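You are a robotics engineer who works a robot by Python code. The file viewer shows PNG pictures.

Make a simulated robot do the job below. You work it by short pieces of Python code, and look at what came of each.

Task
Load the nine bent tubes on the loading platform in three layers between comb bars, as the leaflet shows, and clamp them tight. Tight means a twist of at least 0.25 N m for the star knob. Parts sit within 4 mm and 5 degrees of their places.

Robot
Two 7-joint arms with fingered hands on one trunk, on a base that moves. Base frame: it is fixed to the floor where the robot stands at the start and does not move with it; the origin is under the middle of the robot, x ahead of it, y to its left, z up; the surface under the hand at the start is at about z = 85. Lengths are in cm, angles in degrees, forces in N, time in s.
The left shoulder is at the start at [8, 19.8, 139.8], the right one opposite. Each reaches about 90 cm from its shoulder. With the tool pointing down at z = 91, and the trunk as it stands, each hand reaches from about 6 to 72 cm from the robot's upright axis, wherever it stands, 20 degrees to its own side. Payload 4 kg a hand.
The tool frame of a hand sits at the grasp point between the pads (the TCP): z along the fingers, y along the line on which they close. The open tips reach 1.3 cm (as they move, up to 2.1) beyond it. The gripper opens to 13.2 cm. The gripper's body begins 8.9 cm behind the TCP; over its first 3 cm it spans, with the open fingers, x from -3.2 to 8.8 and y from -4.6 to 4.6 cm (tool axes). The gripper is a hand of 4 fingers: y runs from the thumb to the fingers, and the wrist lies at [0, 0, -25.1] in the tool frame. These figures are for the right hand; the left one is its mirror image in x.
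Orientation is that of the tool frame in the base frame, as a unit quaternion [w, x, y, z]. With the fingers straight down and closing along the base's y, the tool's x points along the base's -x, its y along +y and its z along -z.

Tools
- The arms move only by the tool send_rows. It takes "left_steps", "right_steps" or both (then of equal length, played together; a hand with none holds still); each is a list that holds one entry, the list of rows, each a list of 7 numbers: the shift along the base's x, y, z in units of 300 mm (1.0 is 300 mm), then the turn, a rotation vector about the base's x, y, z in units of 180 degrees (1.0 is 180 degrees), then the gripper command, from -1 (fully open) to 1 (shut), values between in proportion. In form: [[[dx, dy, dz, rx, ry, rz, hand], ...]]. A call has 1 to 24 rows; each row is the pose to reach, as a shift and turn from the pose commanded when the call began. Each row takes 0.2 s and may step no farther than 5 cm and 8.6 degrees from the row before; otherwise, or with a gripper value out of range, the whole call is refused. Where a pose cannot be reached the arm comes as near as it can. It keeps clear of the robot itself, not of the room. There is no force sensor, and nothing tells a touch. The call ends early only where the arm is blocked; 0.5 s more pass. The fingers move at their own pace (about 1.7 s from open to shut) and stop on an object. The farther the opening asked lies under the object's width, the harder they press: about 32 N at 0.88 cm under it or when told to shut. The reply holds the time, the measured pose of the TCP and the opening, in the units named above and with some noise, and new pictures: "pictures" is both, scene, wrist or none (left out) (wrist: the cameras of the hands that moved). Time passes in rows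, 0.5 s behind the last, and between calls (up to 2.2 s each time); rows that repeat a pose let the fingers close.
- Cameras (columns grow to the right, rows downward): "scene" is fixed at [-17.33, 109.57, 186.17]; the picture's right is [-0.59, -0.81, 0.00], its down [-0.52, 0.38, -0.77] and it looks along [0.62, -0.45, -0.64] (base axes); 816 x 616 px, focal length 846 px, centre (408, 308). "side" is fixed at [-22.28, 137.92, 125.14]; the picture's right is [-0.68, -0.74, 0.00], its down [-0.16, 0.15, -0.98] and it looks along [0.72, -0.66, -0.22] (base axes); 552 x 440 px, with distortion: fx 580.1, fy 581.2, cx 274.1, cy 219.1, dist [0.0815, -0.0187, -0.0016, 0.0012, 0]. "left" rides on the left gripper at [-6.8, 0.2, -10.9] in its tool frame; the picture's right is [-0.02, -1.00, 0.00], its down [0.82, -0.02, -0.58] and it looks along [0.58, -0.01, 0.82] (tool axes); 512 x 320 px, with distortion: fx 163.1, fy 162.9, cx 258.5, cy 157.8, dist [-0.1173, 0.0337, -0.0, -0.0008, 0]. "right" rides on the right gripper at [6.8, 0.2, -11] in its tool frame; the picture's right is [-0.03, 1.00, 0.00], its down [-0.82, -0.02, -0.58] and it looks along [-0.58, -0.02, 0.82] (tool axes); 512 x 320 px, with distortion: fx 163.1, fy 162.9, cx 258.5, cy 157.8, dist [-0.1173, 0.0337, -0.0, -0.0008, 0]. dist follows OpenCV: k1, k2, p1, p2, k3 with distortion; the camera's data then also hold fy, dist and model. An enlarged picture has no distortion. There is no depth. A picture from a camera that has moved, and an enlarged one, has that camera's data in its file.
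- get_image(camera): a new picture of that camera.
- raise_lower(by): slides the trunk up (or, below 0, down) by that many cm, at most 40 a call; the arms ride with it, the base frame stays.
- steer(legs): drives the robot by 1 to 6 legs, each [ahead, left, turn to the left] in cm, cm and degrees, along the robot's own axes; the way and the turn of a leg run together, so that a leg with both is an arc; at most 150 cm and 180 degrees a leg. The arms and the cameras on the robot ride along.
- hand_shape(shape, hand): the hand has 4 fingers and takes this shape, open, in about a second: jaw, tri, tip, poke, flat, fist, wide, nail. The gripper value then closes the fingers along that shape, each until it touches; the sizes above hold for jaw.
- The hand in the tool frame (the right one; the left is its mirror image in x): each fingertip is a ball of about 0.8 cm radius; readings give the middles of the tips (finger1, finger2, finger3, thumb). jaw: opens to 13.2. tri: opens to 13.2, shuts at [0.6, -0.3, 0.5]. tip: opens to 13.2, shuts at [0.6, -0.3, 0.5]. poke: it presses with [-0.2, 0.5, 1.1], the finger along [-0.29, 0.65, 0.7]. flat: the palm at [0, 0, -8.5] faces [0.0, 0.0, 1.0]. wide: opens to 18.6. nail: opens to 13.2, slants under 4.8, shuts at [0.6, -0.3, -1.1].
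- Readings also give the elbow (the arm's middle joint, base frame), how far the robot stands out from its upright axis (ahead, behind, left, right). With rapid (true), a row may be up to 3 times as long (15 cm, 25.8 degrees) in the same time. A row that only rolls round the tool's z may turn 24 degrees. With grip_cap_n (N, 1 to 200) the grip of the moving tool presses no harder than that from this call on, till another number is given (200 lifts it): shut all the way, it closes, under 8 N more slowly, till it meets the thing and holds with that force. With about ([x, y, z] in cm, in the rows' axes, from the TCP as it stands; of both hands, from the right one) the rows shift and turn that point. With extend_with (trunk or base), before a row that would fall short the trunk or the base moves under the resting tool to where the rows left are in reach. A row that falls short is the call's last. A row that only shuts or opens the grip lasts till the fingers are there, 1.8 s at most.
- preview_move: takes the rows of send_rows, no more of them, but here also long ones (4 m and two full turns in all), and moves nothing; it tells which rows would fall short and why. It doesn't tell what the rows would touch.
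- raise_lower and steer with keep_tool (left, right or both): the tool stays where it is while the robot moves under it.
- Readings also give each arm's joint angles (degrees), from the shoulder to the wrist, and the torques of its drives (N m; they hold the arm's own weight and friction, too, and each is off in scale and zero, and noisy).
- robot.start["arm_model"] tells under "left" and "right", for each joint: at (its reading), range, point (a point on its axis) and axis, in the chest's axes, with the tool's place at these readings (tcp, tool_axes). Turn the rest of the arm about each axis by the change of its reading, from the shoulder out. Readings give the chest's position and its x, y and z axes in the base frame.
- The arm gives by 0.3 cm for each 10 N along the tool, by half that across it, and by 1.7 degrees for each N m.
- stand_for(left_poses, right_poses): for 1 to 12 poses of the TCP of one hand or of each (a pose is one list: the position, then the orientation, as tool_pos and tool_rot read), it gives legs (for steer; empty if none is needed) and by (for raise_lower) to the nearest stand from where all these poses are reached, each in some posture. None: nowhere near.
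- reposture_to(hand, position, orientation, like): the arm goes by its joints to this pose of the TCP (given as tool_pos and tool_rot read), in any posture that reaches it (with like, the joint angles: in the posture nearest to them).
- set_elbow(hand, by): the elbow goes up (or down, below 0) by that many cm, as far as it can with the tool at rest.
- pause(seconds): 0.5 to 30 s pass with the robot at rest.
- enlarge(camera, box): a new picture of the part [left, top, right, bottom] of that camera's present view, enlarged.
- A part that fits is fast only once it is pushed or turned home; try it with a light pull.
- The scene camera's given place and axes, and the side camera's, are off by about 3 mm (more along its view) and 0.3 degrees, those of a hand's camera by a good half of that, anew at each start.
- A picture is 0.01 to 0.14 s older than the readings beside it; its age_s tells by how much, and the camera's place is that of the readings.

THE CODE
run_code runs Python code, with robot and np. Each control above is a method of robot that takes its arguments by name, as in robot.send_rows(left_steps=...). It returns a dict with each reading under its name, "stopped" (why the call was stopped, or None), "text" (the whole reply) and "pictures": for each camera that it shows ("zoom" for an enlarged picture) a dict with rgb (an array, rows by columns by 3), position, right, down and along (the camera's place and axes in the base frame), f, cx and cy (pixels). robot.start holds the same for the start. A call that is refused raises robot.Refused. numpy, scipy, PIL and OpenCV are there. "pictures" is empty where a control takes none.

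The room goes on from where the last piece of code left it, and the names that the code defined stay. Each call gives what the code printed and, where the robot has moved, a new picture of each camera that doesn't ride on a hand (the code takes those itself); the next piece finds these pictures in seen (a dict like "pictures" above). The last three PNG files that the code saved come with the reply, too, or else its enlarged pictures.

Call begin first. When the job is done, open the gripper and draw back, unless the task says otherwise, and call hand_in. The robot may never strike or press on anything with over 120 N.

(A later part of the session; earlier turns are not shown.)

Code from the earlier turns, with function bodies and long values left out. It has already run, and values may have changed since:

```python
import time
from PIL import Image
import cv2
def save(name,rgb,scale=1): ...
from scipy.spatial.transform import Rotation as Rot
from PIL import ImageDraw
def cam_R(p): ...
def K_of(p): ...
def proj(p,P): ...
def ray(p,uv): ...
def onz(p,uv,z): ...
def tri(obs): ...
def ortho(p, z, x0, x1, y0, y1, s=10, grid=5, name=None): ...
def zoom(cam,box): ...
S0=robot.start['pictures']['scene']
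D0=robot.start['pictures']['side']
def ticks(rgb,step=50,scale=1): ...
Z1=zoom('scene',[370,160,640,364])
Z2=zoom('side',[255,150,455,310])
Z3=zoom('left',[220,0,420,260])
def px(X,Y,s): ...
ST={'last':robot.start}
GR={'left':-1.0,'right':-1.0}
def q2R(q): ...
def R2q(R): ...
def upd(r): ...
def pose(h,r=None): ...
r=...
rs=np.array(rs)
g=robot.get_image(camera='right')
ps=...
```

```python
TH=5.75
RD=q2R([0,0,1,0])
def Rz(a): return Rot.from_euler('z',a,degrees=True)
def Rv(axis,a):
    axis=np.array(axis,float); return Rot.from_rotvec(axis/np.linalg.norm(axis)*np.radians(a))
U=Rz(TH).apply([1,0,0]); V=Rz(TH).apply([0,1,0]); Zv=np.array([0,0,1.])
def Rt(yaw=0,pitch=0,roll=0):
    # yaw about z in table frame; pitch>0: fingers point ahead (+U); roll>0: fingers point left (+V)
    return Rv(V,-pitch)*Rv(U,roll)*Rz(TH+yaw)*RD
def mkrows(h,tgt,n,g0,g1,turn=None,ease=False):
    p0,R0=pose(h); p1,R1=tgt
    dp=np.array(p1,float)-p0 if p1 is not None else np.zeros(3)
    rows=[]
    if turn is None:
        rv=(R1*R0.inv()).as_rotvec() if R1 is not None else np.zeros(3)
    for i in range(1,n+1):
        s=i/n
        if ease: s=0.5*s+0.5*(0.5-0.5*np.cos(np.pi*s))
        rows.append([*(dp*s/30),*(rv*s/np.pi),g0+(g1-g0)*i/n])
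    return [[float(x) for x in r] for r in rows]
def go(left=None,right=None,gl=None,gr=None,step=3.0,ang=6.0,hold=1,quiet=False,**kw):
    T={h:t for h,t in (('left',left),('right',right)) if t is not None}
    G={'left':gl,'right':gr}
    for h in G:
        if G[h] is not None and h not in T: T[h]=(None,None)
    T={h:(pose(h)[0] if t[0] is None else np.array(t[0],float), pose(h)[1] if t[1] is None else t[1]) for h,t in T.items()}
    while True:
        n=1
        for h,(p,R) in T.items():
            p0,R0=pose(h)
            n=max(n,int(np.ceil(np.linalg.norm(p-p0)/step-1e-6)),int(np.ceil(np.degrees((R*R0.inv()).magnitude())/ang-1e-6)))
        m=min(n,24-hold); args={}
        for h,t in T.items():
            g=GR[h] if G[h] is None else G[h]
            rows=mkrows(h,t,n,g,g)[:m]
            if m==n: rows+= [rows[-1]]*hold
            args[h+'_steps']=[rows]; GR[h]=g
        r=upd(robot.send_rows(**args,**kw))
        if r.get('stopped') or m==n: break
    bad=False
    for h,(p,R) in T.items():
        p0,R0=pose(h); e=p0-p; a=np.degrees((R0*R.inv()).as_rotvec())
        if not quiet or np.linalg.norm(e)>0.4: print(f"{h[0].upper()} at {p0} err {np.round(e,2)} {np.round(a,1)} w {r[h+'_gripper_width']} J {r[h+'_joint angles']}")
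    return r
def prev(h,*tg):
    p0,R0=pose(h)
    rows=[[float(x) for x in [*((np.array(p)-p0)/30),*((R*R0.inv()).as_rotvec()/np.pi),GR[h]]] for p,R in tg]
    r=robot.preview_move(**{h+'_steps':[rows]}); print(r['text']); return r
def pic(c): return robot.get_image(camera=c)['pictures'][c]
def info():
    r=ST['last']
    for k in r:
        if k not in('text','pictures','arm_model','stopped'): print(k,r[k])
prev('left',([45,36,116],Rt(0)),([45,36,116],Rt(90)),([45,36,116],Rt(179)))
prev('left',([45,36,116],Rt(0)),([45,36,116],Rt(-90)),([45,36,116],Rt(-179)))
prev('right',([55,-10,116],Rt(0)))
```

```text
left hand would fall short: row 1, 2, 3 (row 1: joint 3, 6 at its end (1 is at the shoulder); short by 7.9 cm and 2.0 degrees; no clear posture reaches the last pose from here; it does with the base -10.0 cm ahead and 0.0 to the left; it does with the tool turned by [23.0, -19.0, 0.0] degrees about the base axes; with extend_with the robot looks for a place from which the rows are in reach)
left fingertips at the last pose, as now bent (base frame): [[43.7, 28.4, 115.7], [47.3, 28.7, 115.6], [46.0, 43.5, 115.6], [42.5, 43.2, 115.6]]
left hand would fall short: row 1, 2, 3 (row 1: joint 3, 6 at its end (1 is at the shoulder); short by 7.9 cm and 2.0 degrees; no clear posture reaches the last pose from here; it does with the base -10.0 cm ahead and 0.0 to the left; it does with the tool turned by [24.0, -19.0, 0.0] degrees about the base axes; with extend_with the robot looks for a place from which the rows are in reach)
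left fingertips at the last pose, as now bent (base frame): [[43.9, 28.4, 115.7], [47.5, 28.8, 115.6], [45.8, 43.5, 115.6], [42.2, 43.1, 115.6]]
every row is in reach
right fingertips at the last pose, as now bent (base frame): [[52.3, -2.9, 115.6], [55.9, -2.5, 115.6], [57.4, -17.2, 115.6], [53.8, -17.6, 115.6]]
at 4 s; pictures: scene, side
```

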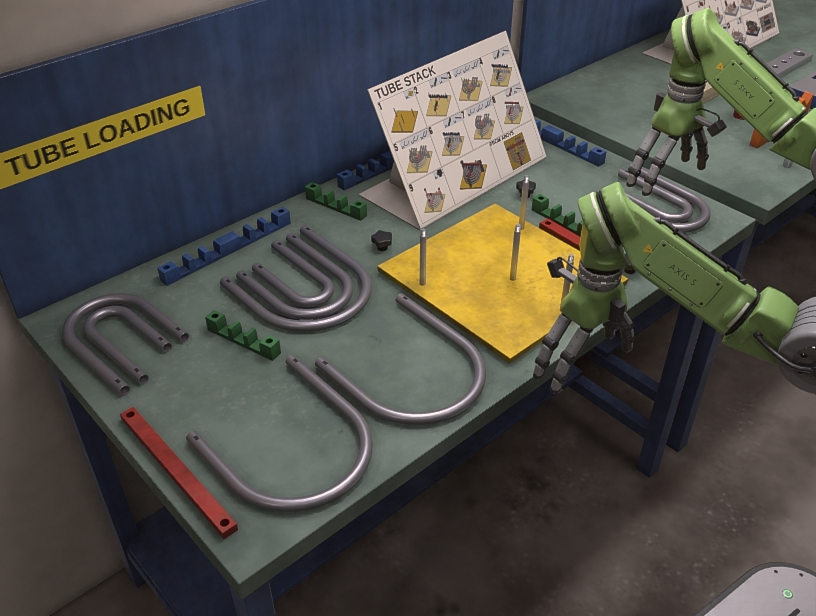

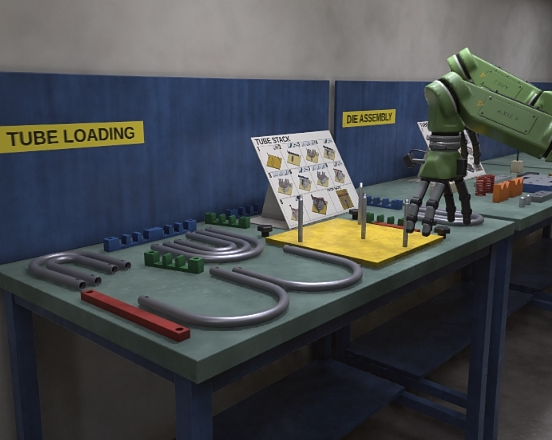

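```python
from scipy.optimize import least_squares
AM=robot.start['arm_model']
def rodr(a,t):
    K=np.array([[0,-a[2],a[1]],[a[2],0,-a[0]],[-a[1],a[0],0]]); return np.eye(3)+np.sin(t)*K+(1-np.cos(t))*K@K
MOD={}
for h in AM:
    m=AM[h]; ax=np.array(m['axis'],float); ax/=np.linalg.norm(ax,axis=1)[:,None]
    u,s,vt=np.linalg.svd(np.array(m['tool_axes'],float).T)
    MOD[h]=dict(at=np.array(m['at']),rng=np.array(m['range']),pt=np.array(m['point'],float),ax=ax,tcp=np.array(m['tcp'],float),R=u@vt)
def fk(h,q,full=False):
    m=MOD[h]; R=np.eye(3); t=np.zeros(3); pts=[];axs=[]
    for i in range(7):
        pts.append(R@m['pt'][i]+t); axs.append(R@m['ax'][i])
        Ri=rodr(m['ax'][i],np.radians(q[i]-m['at'][i])); t=t+R@(m['pt'][i]-Ri@m['pt'][i]); R=R@Ri
    p=R@m['tcp']+t
    return (p,R@m['R'],np.array(pts),np.array(axs)) if full else (p,R@m['R'])
def chest(r=None):
    r=r or ST['last']; u,s,vt=np.linalg.svd(np.array(r['chest axes'],float).T); return np.array(r['chest position'],float),u@vt
def ik(h,p,R,ch,q0=None,iters=60,margin=2):
    # p,R in base frame; ch=(pos,Rmat)
    pc=ch[1].T@(np.array(p,float)-ch[0]); Rc=ch[1].T@R.as_matrix()
    m=MOD[h]; lo=m['rng'][:,0]+margin; hi=m['rng'][:,1]-margin
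    q=np.clip(np.array(q0 if q0 is not None else ST['last'][h+'_joint angles'],float),lo,hi)
    for it in range(iters):
        pp,RR,pts,axs=fk(h,q,True)
        e=np.r_[pc-pp,20*Rot.from_matrix(Rc@RR.T).as_rotvec()]
        if np.linalg.norm(e)<0.02: break
        J=np.r_[np.cross(axs,pp-pts).T,20*axs.T]
        free=np.ones(7,bool)
        for k in range(3):
            Jf=J*free; dq=np.degrees(Jf.T@np.linalg.solve(Jf@Jf.T+1.0*np.eye(6),e))
            hit=((q<=lo+1e-6)&(dq<0))|((q>=hi-1e-6)&(dq>0))
            if not (hit&free).any(): break
            free&=~hit
        dq*=min(1,20/max(1e-9,np.abs(dq).max())); q=np.clip(q+dq,lo,hi)
    return q,np.linalg.norm(e)
def mkchest(x,y,hd,z): return np.array([x,y,z])+Rz(hd).apply([0.4,0,0]),Rz(hd).as_matrix()
def ikm(h,p,R,ch):
    best=None
    s=1 if h=='left' else -1
    for q0 in ([0,60,0,50,90,-120*s,0],[0,60,0,50,-90,120*s,0],[0,60,0,50,90,120*s,0],[0,60,0,50,-90,-120*s,0],[0,10,50,60,60,-140*s,100],[0,10,50,60,60,-140*s,-100]):
        q,e=ik(h,p,R,ch,q0,40)
        if best is None or e<best[1]: best=(q,e)
        if e<0.05: break
    return best
for h in('left','right'):
    c=chest(); p,R=fk(h,ST['last'][h+'_joint angles']); print(c[0]+c[1]@p,pose(h)[0])
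    print(np.linalg.norm(np.diff(MOD[h]['pt'],axis=0),axis=1))
# reach ahead of robot axis at the shoulder's y, TCP z=86.5, by trunk height and pitch
for cz in (140,130,120,110,100):
    out=[]
    for pitch in (0,15,30,45,60):
        ok=[x for x in range(30,104,2) if ikm('right',[x,-19.8,86.5],Rv([0,1,0],-pitch)*RD,mkchest(0,0,0,cz))[1]<0.1]
        out.append((pitch,ok[0],ok[-1]) if ok else None)
    print(cz,out)
```

```text
[41.47  33.76  98.824] [41.74 33.75 98.59]
[10.    16.794 17.18  10.408 20.746  7.   ]
[ 62.914  -7.603 106.169] [ 63.09  -7.63 105.95]
[10.01  16.802 17.169 10.407 20.749  7.   ]
140 [(0, 30, 66), (15, 30, 72), (30, 30, 76), (45, 30, 78), (60, 30, 80)]
130 [(0, 30, 70), (15, 30, 76), (30, 30, 80), (45, 30, 84), (60, 30, 86)]
120 [(0, 44, 72), (15, 30, 78), (30, 30, 84), (45, 34, 88), (60, 36, 90)]
110 [(0, 56, 72), (15, 52, 78), (30, 30, 84), (45, 36, 90), (60, 40, 92)]
100 [(0, 66, 70), (15, 60, 78), (30, 54, 84), (45, 34, 90), (60, 40, 94)]
at 4 s; pictures: none, as the robot has not moved
```

```python
go(left=([40,33,99],Rt(-90)))
go(left=([38,33,92],Rt(-180)))
L1=pic('left'); save('a.png',ticks(L1['rgb'],50,2.5))
go(left=([34,20,80],Rt(-180)))
L2=pic('left'); save('b.png',ticks(L2['rgb'],50,2.5))
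info()
```

```text
L at [39.87 32.84 99.08] err [-0.13 -0.16  0.08] [-0.2 -0.1  0.1] w 13.17 J [22.8, -32.3, 73.3, 72.3, 61.6, -149.4, 44.6]
L at [37.87 33.07 92.11] err [-0.13  0.07  0.11] [-0.1  0.2 -0.2] w 13.17 J [24.2, -21.7, 41.2, 91.3, 57.0, -144.0, -51.8]
L at [33.87 19.97 79.85] err [-0.13 -0.03 -0.15] [ 0.2 -0.2 -0.2] w 13.17 J [0.1, -26.9, 23.6, 94.9, 35.9, -111.1, -48.4]
time_s 13.7
left_tool_pos [33.87, 19.97, 79.85]
left_tool_rot [-0.002, 0.999, 0.048, 0.002]
left_gripper_width 13.17
left_shape jaw
left_fingertips [[-1.78, 7.43, 0.47], [1.77, 7.37, 0.51], [1.83, -7.42, 0.5], [-1.74, -7.43, 0.45]]
left_joint angles [0.1, -26.9, 23.6, 94.9, 35.9, -111.1, -48.4]
left_joint torques [0.26, 3.27, 7.9, 4.95, 0.19, -0.1, -0.03]
left_elbow [2.79, 19.78, 107.74]
right_tool_pos [63.06, -7.66, 105.96]
right_tool_rot [-0.002, 0.0, 1.0, 0.001]
right_gripper_width 13.18
right_shape jaw
right_fingertips [[1.8, 7.43, 0.47], [-1.78, 7.41, 0.49], [-1.83, -7.42, 0.46], [1.78, -7.34, 0.48]]
right_joint angles [-12.4, 55.2, -13.9, 76.8, 105.4, 164.2, 27.9]
right_joint torques [1.23, 21.52, 9.85, 6.18, -0.17, 0.03, 0.17]
right_elbow [35.1, -13.65, 119.93]
left joints allow a turn about the tool's z of [120.0, -220.0]
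trunk travel left (down, up) [-80.7, 3.3]
robot x, y, heading [-0.09, 0.25, 0.2]
stands out [69.1, 27.5, 28.5, 27.8]
chest position [0.38, 0.05, 139.78]
chest axes [[1.0, 0.0, -0.0022], [0.0, 1.0, -0.0004], [0.0022, 0.0004, 1.0]]
at 14 s; pictures: scene, side, a.png, b.png
```

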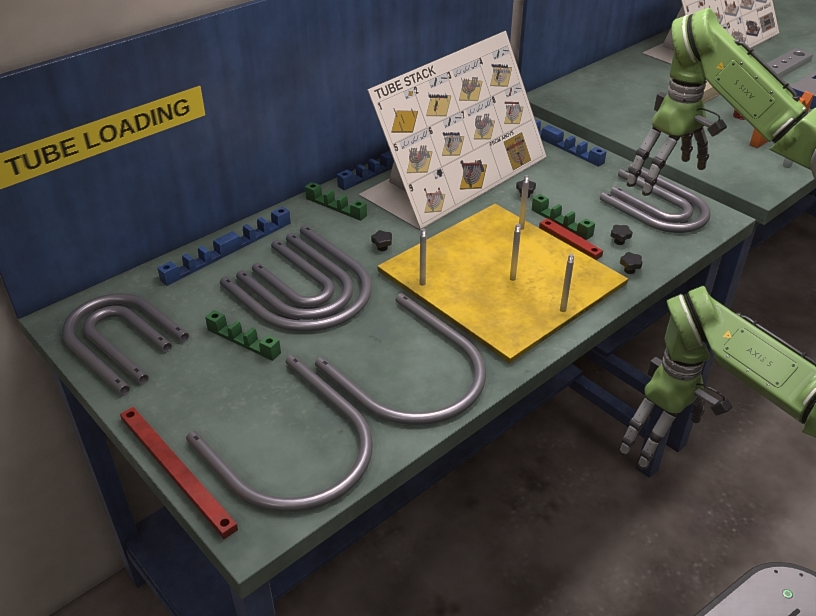

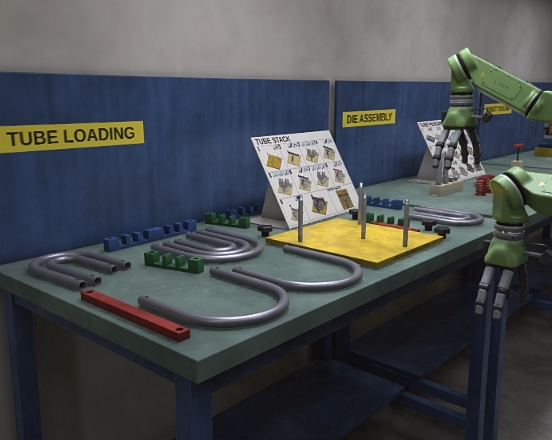

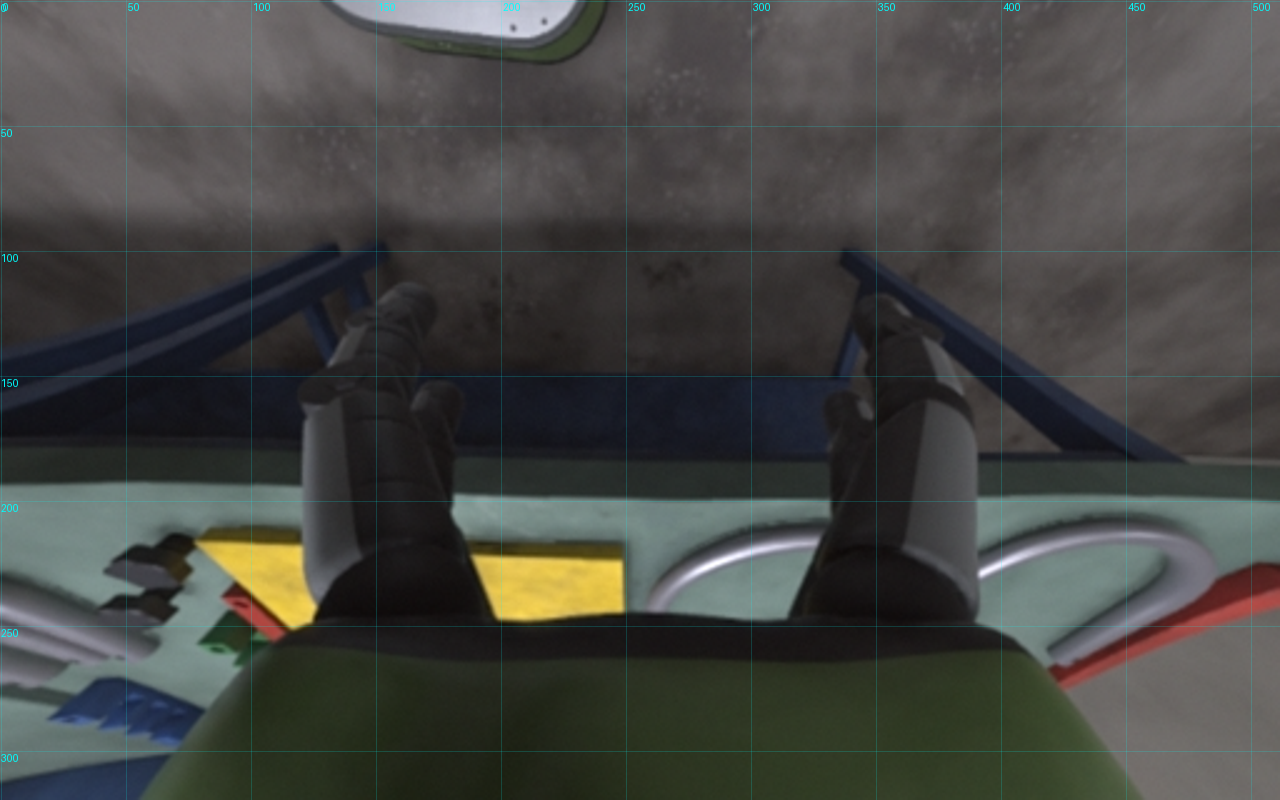

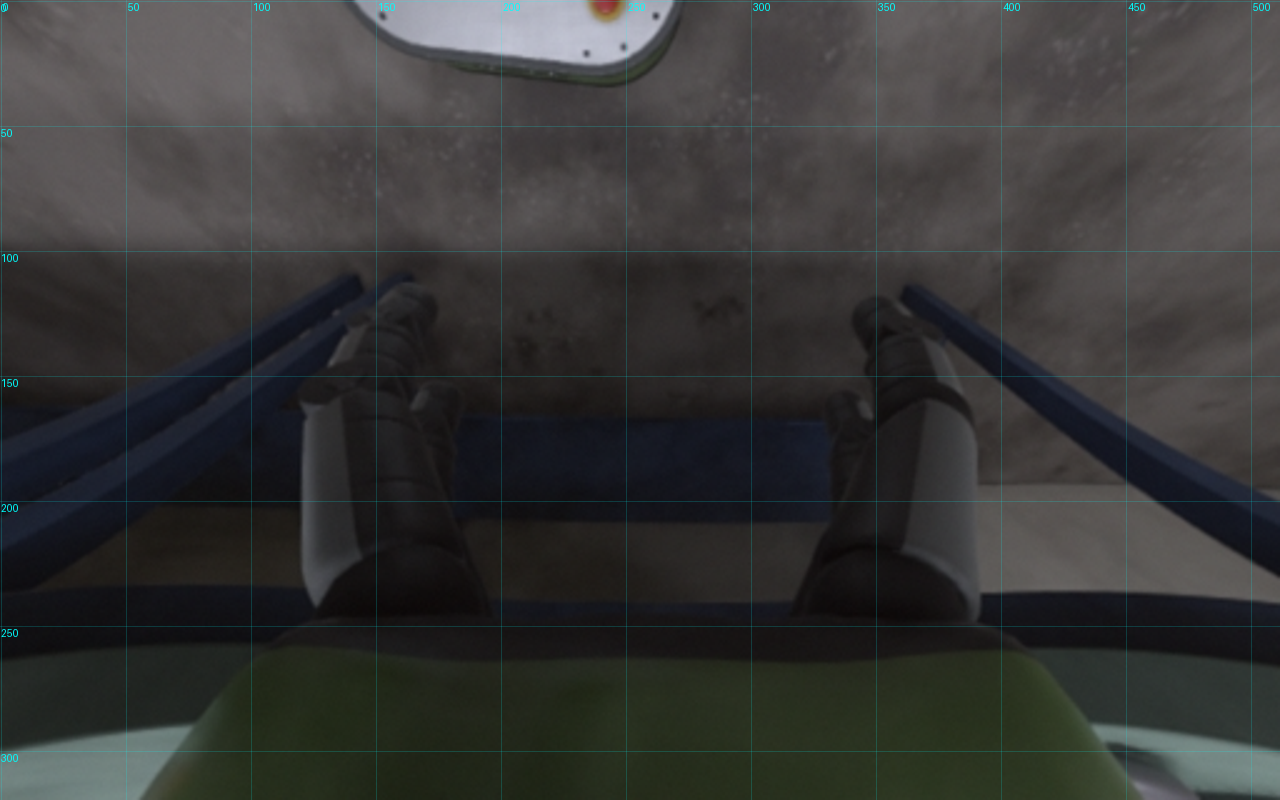

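```python
def T(P): return Rz(-TH).apply(np.asarray(P,float))   # base -> table axes
def B(*a):
    P=np.asarray(a[0] if len(a)==1 else a,float); return Rz(TH).apply(P)
print('legs',T(onz(L1,[px(*a,2.5) for a in [(386,240),(840,250),(338,244)]],0)))
for z in (15,20,25,30): print('shelf',z,T(onz(L1,[px(640,374,2.5)],z)),T(onz(L2,[px(640,420,2.5)],z)))
print('edge',T(onz(L1,[px(640,492,2.5),px(1200,498,2.5)],85)))
print('column',onz(Z3,[px(427,378,2),px(527,378,2),px(470,272,2),px(400,350,2)],25.6))
print('base front',onz(L2,[px(560,78,2.5)],15),onz(L2,[px(560,78,2.5)],25))
for n,P in dict(A=[82.8,33.02,98.7],B=[85.42,5.57,98.8],C=[73.65,18.32,98.86],D=[61.34,17.04,98.8],cornerL=[46.81,91.11,85],cornerR=[59.8,-37.63,85],back=[122.95,36.92,85],leafTL=[113.52,24.21,111.06],leafTR=[119.82,-17.9,111.3],leafBL=[99.32,20.93,85]).items(): print(n,T(P))
go(left=([34,28,95],Rt(-180)))
go(left=([50,36,110],Rt(-180,10)))
go(right=([58,-10,112],Rt(0,10)))
Zs=zoom('scene',[300,130,420,220]); save('a.png',ticks(Zs['rgb']))
```

```text
legs [[ 59.611 -36.791   0.   ]
 [ 60.217  79.06    0.   ]
 [ 60.35  -50.362   0.   ]]
shelf 15 [[89.508 28.664 15.   ]] [[90.327 16.307 15.   ]]
shelf 20 [[86.369 28.694 20.   ]] [[86.263 16.304 20.   ]]
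shelf 25 [[83.23  28.725 25.   ]] [[82.199 16.302 25.   ]]
shelf 30 [[80.092 28.755 30.   ]] [[78.134 16.299 30.   ]]
edge [[54.611 29.2   85.   ]
 [55.27  70.492 85.   ]]
column [[ -7.016  13.516  25.6  ]
 [ -6.306 -14.444  25.6  ]
 [ 22.737   7.518  25.6  ]
 [  1.703  21.877  25.6  ]]
base front [[23.088  5.471 15.   ]] [[23.62   7.271 25.   ]]
A [85.692 24.558 98.7  ]
B [85.548 -3.016 98.8  ]
C [75.115 10.849 98.86 ]
D [62.739 10.809 98.8  ]
cornerL [55.703 85.962 85.   ]
cornerR [ 55.729 -43.432  85.   ]
back [126.03   24.416  85.   ]
leafTL [115.374  12.715 111.06 ]
leafTR [117.424 -29.814 111.3  ]
leafBL [100.917  10.874  85.   ]
L at [34.16 28.02 95.16] err [0.16 0.02 0.16] [ 0.1 -0.2  0.4] w 13.17 J [17.5, -37.0, 52.1, 99.2, 62.8, -151.2, -38.6]
L at [ 49.93  36.   109.94] err [-0.07  0.   -0.06] [-0.2  0.3 -0.2] w 13.17 J [23.1, -13.1, 82.7, 53.8, 66.2, -151.0, -43.2]
R at [ 57.82 -10.19 111.97] err [-0.18 -0.19 -0.03] [ 0.1 -0.3  0. ] w 13.18 J [-11.4, 13.1, 43.6, 72.1, 103.4, 165.2, 19.6]
at 20 s; pictures: scene, side, a.png
```

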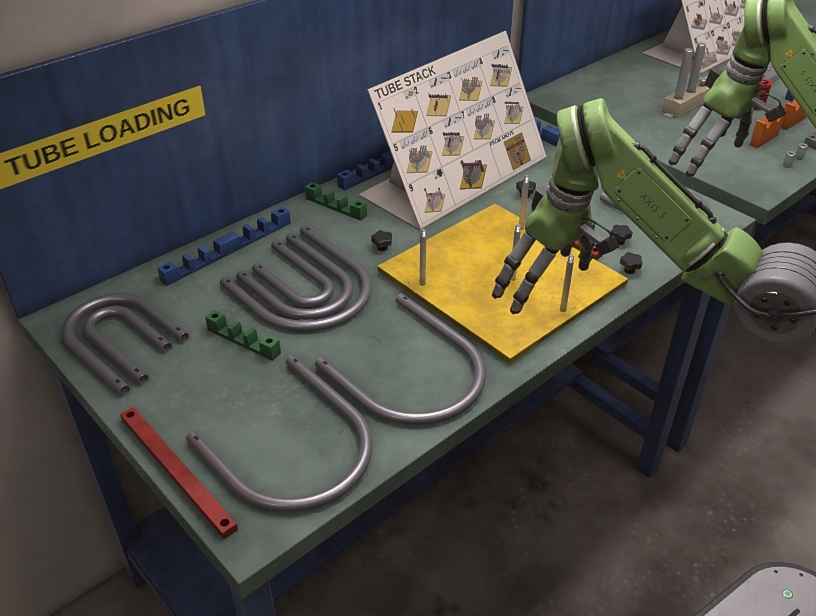

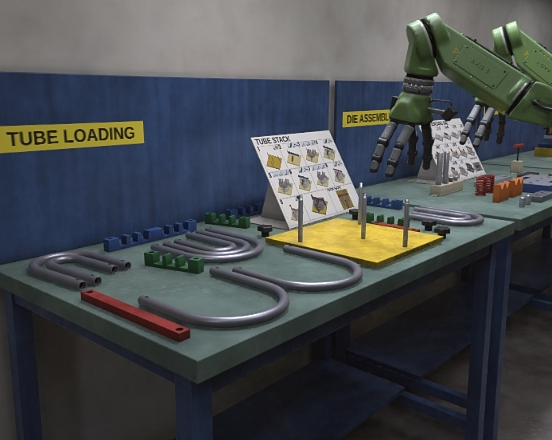

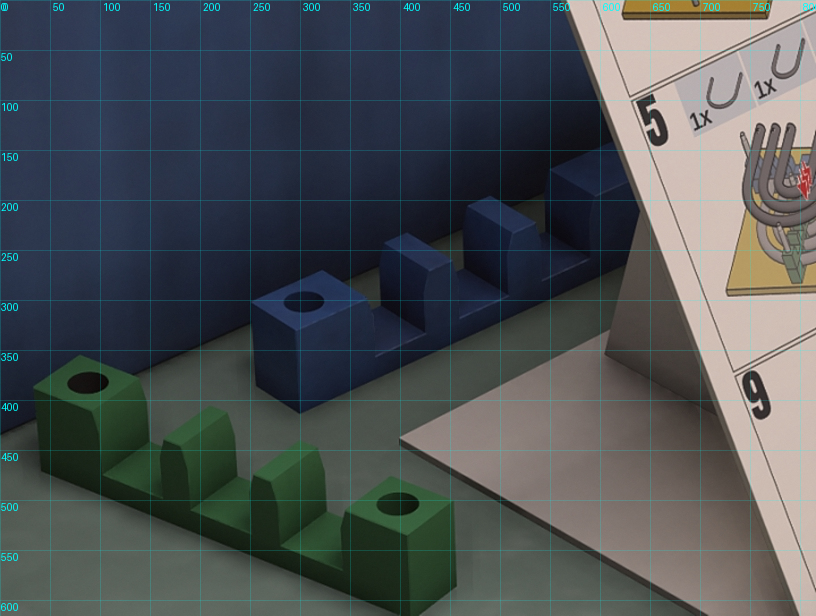

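```python
for cz in (143,135,125):
    out=[]
    for z in (86,92,98,104,110,116,122):
        ok=[x for x in range(16,80,2) if ikm('right',[x,-19.8,z],RD,mkchest(0,0,0,cz))[1]<0.1]
        out.append((z,ok[0],ok[-1]) if ok else None)
    print(cz,out)
print(T(onz(Zs,[(304,302),(88,382),(398,503)],88)))
print(T(onz(Zs,[(300,413),(255,386),(640,262),(399,440),(0,435),(150,368)],85)))
```

```text
143 [(86, 16, 64), (92, 16, 66), (98, 16, 68), (104, 18, 70), (110, 46, 72), (116, 54, 72), (122, 58, 72)]
135 [(86, 16, 68), (92, 16, 70), (98, 30, 70), (104, 50, 72), (110, 56, 72), (116, 60, 72), (122, 66, 70)]
125 [(86, 18, 70), (92, 46, 72), (98, 54, 72), (104, 58, 72), (110, 64, 72), (116, 68, 70), (122, 68, 68)]
[[125.008  12.609  88.   ]
 [125.757  20.837  88.   ]
 [113.656  17.889  88.   ]]
[[123.634  14.05   85.   ]
 [125.926  14.125  85.   ]
 [123.455  -0.557  85.   ]
 [120.203  12.663  85.   ]
 [129.092  22.182  85.   ]
 [129.125  16.031  85.   ]]
at 20 s; pictures: none, as the robot has not moved
```

```python
def where():
    x,y,h=ST['last']['robot x, y, heading']; t=T([x,y,0]); return np.array([t[0],t[1],h-TH])
def drive(u,v,hd=0,keep=None,tol=0.6):
    w=where(); legs=[]
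    if abs(hd-w[2])>tol: legs.append([0,0,float(hd-w[2])]); h=hd
    else: h=w[2]
    d=Rz(-h).apply([u-w[0],v-w[1],0]); legs.append([float(d[0]),float(d[1]),0])
    kw={'keep_tool':keep} if keep else {}
    r=upd(robot.steer(legs=legs,**kw)); print('robot at',where(),'chest z',r['chest position'][2]); return r
def tp(h): return T(pose(h)[0])
upd(robot.raise_lower(by=3))
drive(25,11)
print(tp('left'),tp('right')); info()
save('a.png',pic('left')['rgb'],2); save('b.png',pic('right')['rgb'],2)
```

```text
robot at [24.513 10.075  0.45 ] chest z 143.27
[ 74.742  46.767 109.89 ] [ 82.492   0.769 112.13 ]
time_s 24.3
left_tool_pos [69.68, 54.02, 109.89]
left_tool_rot [-0.006, 0.991, 0.1, 0.084]
left_gripper_width 13.17
left_shape jaw
left_fingertips [[-1.78, 7.43, 0.47], [1.77, 7.37, 0.51], [1.83, -7.42, 0.5], [-1.74, -7.43, 0.45]]
left_joint angles [23.0, -9.9, 68.4, 65.0, 66.6, -151.5, -42.7]
left_joint torques [0.44, 13.68, 13.62, 4.63, 0.22, -0.09, -0.01]
left_elbow [41.09, 39.84, 120.86]
right_tool_pos [82.0, 9.03, 112.13]
right_tool_rot [0.087, -0.102, 0.991, 0.009]
right_gripper_width 13.18
right_shape jaw
right_fingertips [[1.8, 7.43, 0.47], [-1.78, 7.41, 0.49], [-1.83, -7.42, 0.46], [1.78, -7.34, 0.48]]
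right_joint angles [-11.4, 12.9, 44.0, 71.7, 103.7, 164.9, 19.9]
right_joint torques [0.63, 16.34, 10.56, 6.22, -0.28, 0.06, 0.11]
right_elbow [52.56, 0.14, 121.03]
trunk travel left (down, up) [-84.2, -0.2]
robot x, y, heading [23.38, 12.48, 6.2]
stands out [61.6, 27.5, 44.7, 27.6]
chest position [23.91, 13.23, 143.27]
chest axes [[0.9945, 0.1042, -0.0043], [-0.1042, 0.9946, -0.0013], [0.0041, 0.0017, 1.0]]
at 24 s; pictures: scene, side, a.png, b.png
```

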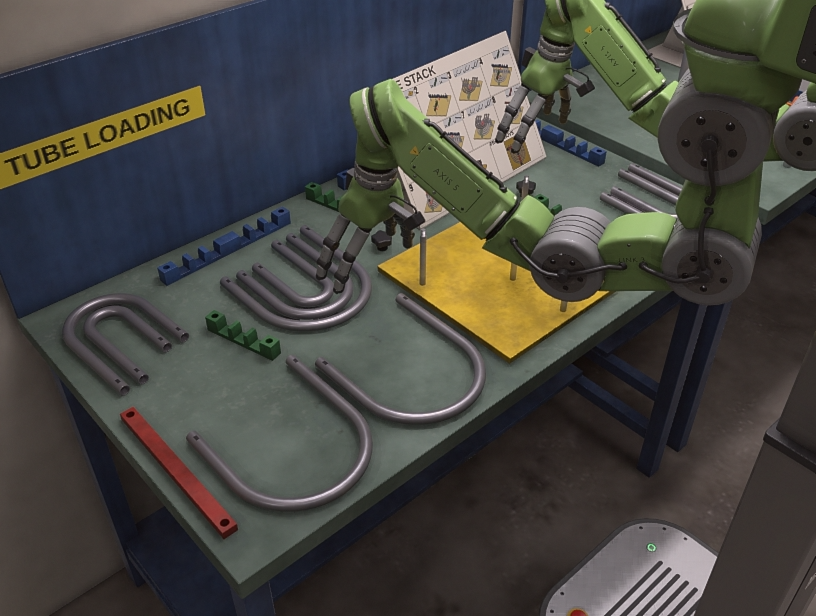

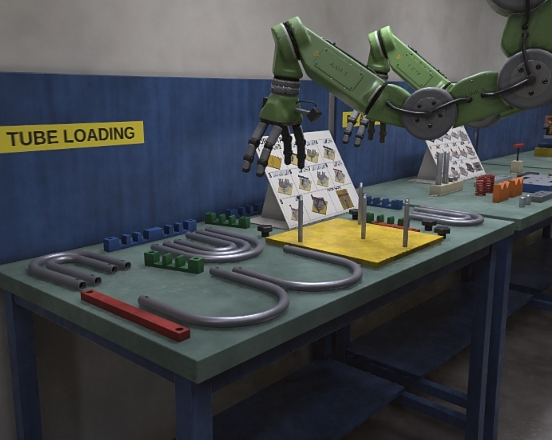

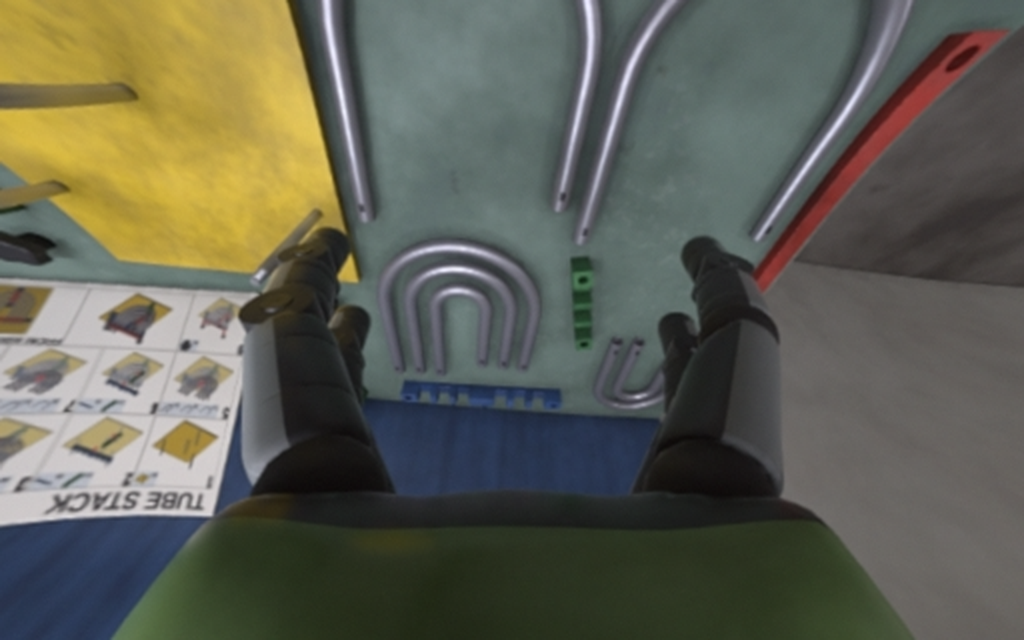

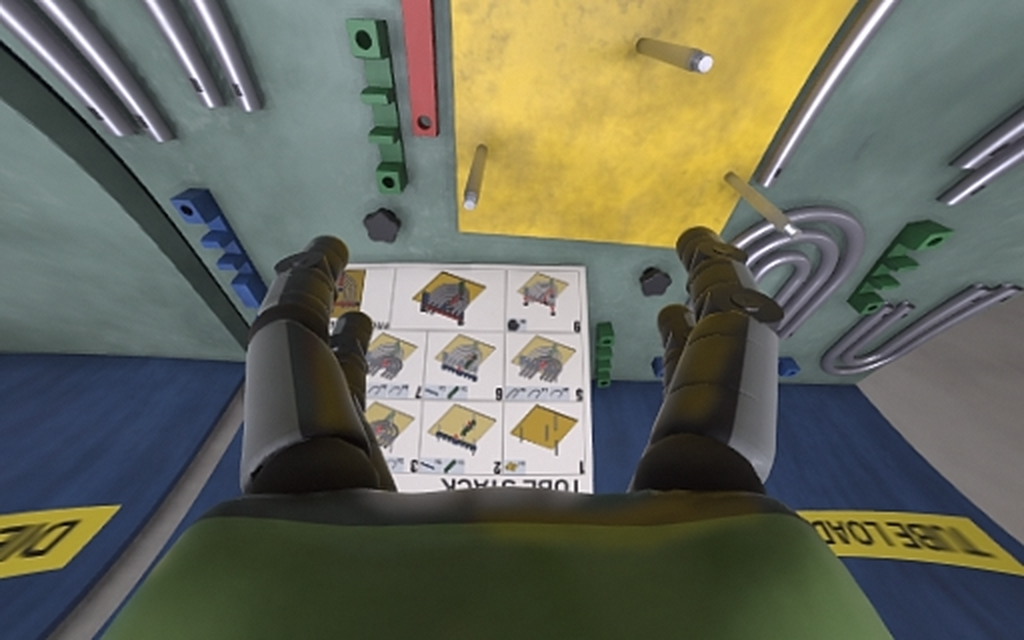

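```python
go(right=(B(90,-15,104),Rt(0,12)))
P=pic('right'); save('a.png',P['rgb'],2)
def zoom_at(cam,P3,half,p=None):
    p=p or pic(cam); c=proj(p,P3)[0]; H,W=p['rgb'].shape[:2]
    hw=half; hh=half*H/W
    cx=np.clip(c[0],hw,W-hw); cy=np.clip(c[1],hh,H-hh)
    return zoom(cam,[round(cx-hw),round(cy-hh),round(cx+hw),round(cy+hh)])
z=zoom_at('right',B(105,-22,90),50,P); save('b.png',z['rgb'][::-1,::-1],2)
z=zoom_at('right',B(105,-8,90),50,P); save('c.png',z['rgb'][::-1,::-1],2)
print({k:v for k,v in z.items() if k!='rgb'})
```

```text
R at [ 91.11  -5.91 103.94] err [ 0.06 -0.   -0.06] [-0.  -0.1  0.1] w 13.18 J [6.7, 29.1, 17.2, 67.5, 136.2, 127.1, 38.6]
{'position': array([ 82.08,  -6.85, 113.25]), 'right': array([-0.079,  0.997,  0.002]), 'down': array([0.675, 0.052, 0.736]), 'along': array([ 0.734,  0.059, -0.677]), 'f': 806.1, 'cx': 67.2, 'cy': 184.8, 'age_s': 0.043}
at 27 s; pictures: scene, side, a.png, b.png, c.png
```

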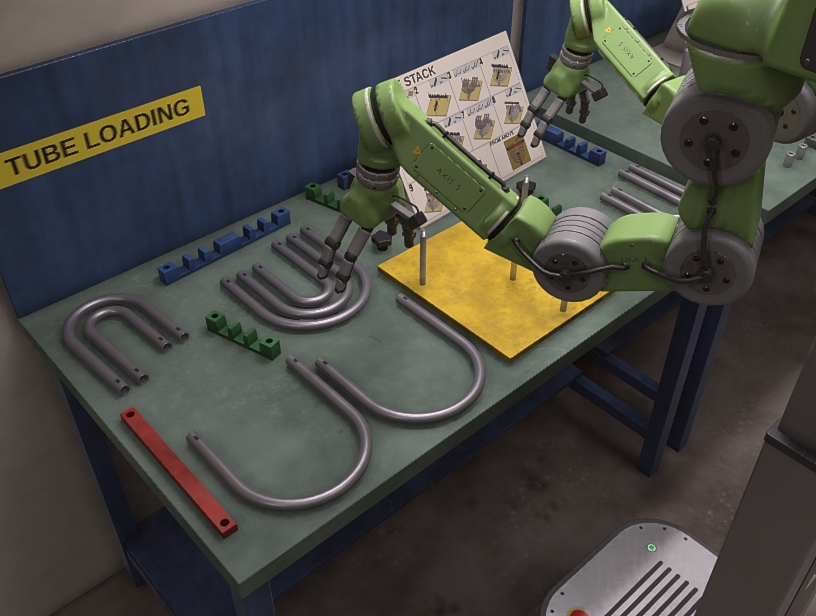

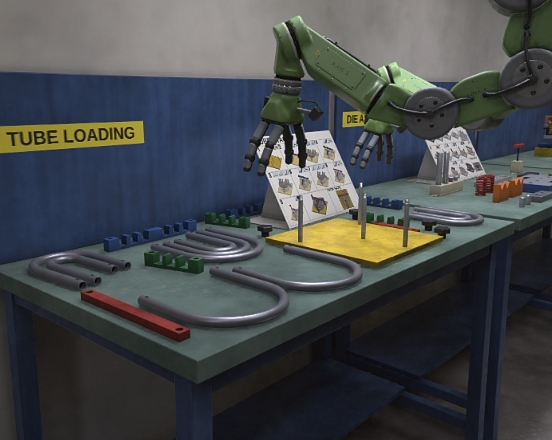

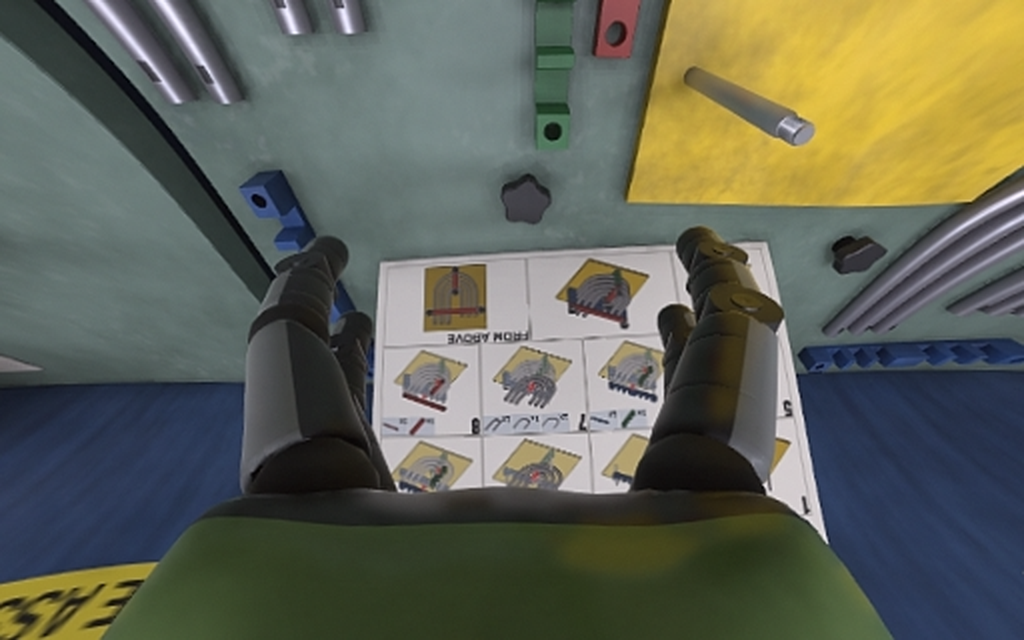

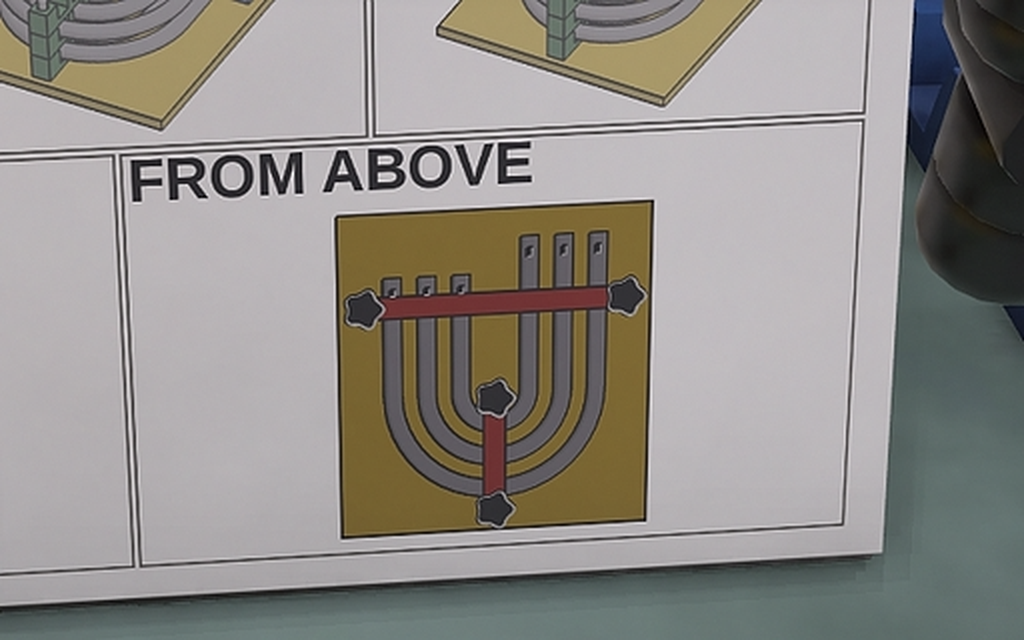

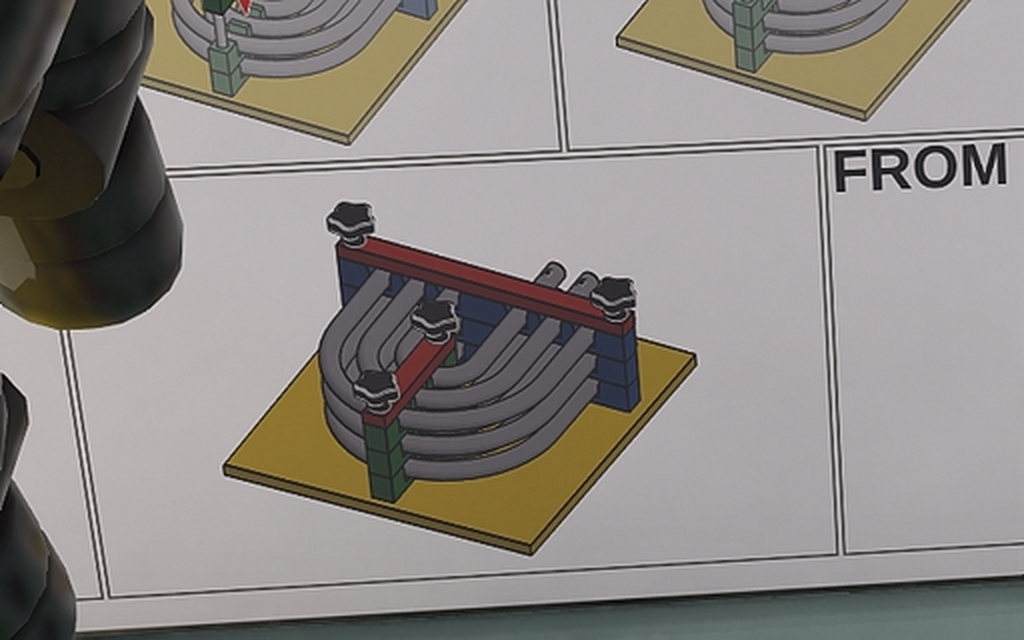

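```python
save('a.png',zoom_at('right',B(111,-14,100),85,P)['rgb'][::-1,::-1],2)
CORR={'left':np.zeros(6),'right':np.zeros(6)}   # mount correction in camera axes: t(3), rotvec deg(3)
def fix(p,cam,c=None):
    if cam not in CORR: return p
    c=CORR[cam] if c is None else c
    R=cam_R(p); q=dict(p); q['position']=np.array(p['position'],float)+R.T@c[:3]
    R2=Rot.from_rotvec(np.radians(c[3:6])).as_matrix()@R
    q['right'],q['down'],q['along']=R2; q['raw']=p; q['cam']=cam
    return q
def pic(c): return fix(robot.get_image(camera=c)['pictures'][c],c)
def zoom(cam,box): return fix(robot.enlarge(camera=cam,box=[int(b) for b in box])['pictures']['zoom'],cam)
def tiles(cam,box=None,n=(3,3),p=None):
    p=p or pic(cam); H,W=p['rgb'].shape[:2]
    l,t,r_,b=box or (0,0,W,H); out=[]
    for i in range(n[0]):
        for j in range(n[1]):
            w=(r_-l)/n[0]; h=(b-t)/n[1]
            out.append(zoom(cam,[max(0,l+i*w-6),max(0,t+j*h-6),min(W,l+(i+1)*w+6),min(H,t+(j+1)*h+6)]))
    return [p]+out
def sample(ps,P):
    if isinstance(ps,dict): ps=[ps]
    sh=P.shape[:2]; Q=P.reshape(-1,3); out=np.zeros(sh+(3,),np.uint8); best=np.full(sh,-1.)
    for p in ps:
        H,W=p['rgb'].shape[:2]
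        uv=proj(p,Q); c=(Q-np.array(p['position']))@cam_R(p).T
        ok=(c[:,2]>0)&((c[:,0]**2+c[:,1]**2)<6*c[:,2]**2)
        m=np.minimum(np.minimum(uv[:,0],W-1-uv[:,0]),np.minimum(uv[:,1],H-1-uv[:,1]))
        sc=np.where(ok&(m>=0),(p['f']/100)*(1+np.minimum(m,30)),-1).reshape(sh) if p.get('dist') is None else np.where(ok&(m>=0),0,-1).reshape(sh)
        uv[~ok]=-10
        im=cv2.remap(np.ascontiguousarray(p['rgb']),uv[:,0].reshape(sh).astype('f4'),uv[:,1].reshape(sh).astype('f4'),cv2.INTER_CUBIC)
        k=sc>best; out[k]=im[k]; best[k]=sc[k]
    return out
def orthoT(ps,z,u0,u1,v0,v1,s=20,grid=2,name=None,marks=None,gain=1.0):
    H=int(round((u1-u0)*s));W=int(round((v1-v0)*s))
    vv,uu=np.meshgrid(v1-(np.arange(W)+.5)/s,u1-(np.arange(H)+.5)/s)
    P=B(np.c_[uu.ravel(),vv.ravel(),np.full(uu.size,z)]).reshape(H,W,3)
    im=sample(ps,P)
    if gain!=1: im=np.clip(im.astype(float)*gain,0,255).astype(np.uint8)
    if grid or marks:
        I=Image.fromarray(im);d=ImageDraw.Draw(I,'RGBA')
        if grid:
          for x in np.arange(np.ceil(u0/grid)*grid,u1,grid):
            d.line([(0,(u1-x)*s),(W,(u1-x)*s)],fill=(255,255,255,50));d.text((2,(u1-x)*s),f'{x:g}',fill=(0,255,255,255))
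          for y in np.arange(np.ceil(v0/grid)*grid,v1,grid):
            d.line([((v1-y)*s,0),((v1-y)*s,H)],fill=(255,255,255,50));d.text(((v1-y)*s+2,2),f'{y:g}',fill=(0,255,255,255))
        for m in marks or []:
            m=np.asarray(m,float)
            if m.ndim==1: d.ellipse([(v1-m[1]-m[2])*s,(u1-m[0]-m[2])*s,(v1-m[1]+m[2])*s,(u1-m[0]+m[2])*s],outline=(255,0,255,255))
            else: d.line([((v1-a[1])*s,(u1-a[0])*s) for a in m],fill=(255,0,255,255))
        im=np.array(I)
    if name: save(name,im)
    return im
go(right=(B(76,-4,106),Rt(0,0)))
t0=time.time(); TS=tiles('right',(80,0,432,220),(3,3)); print(time.time()-t0)
orthoT(TS,88,58,104,-30,20,s=25,name='b.png');
```

```text
R at [ 76.07   3.82 105.9 ] err [ 0.05  0.19 -0.1 ] [ 0.  -0.2 -0.1] w 13.18 J [-6.5, -4.0, 59.6, 62.3, 108.1, 161.4, 25.0]
4.390479803085327
at 29 s; pictures: scene, side, a.png, b.png
```

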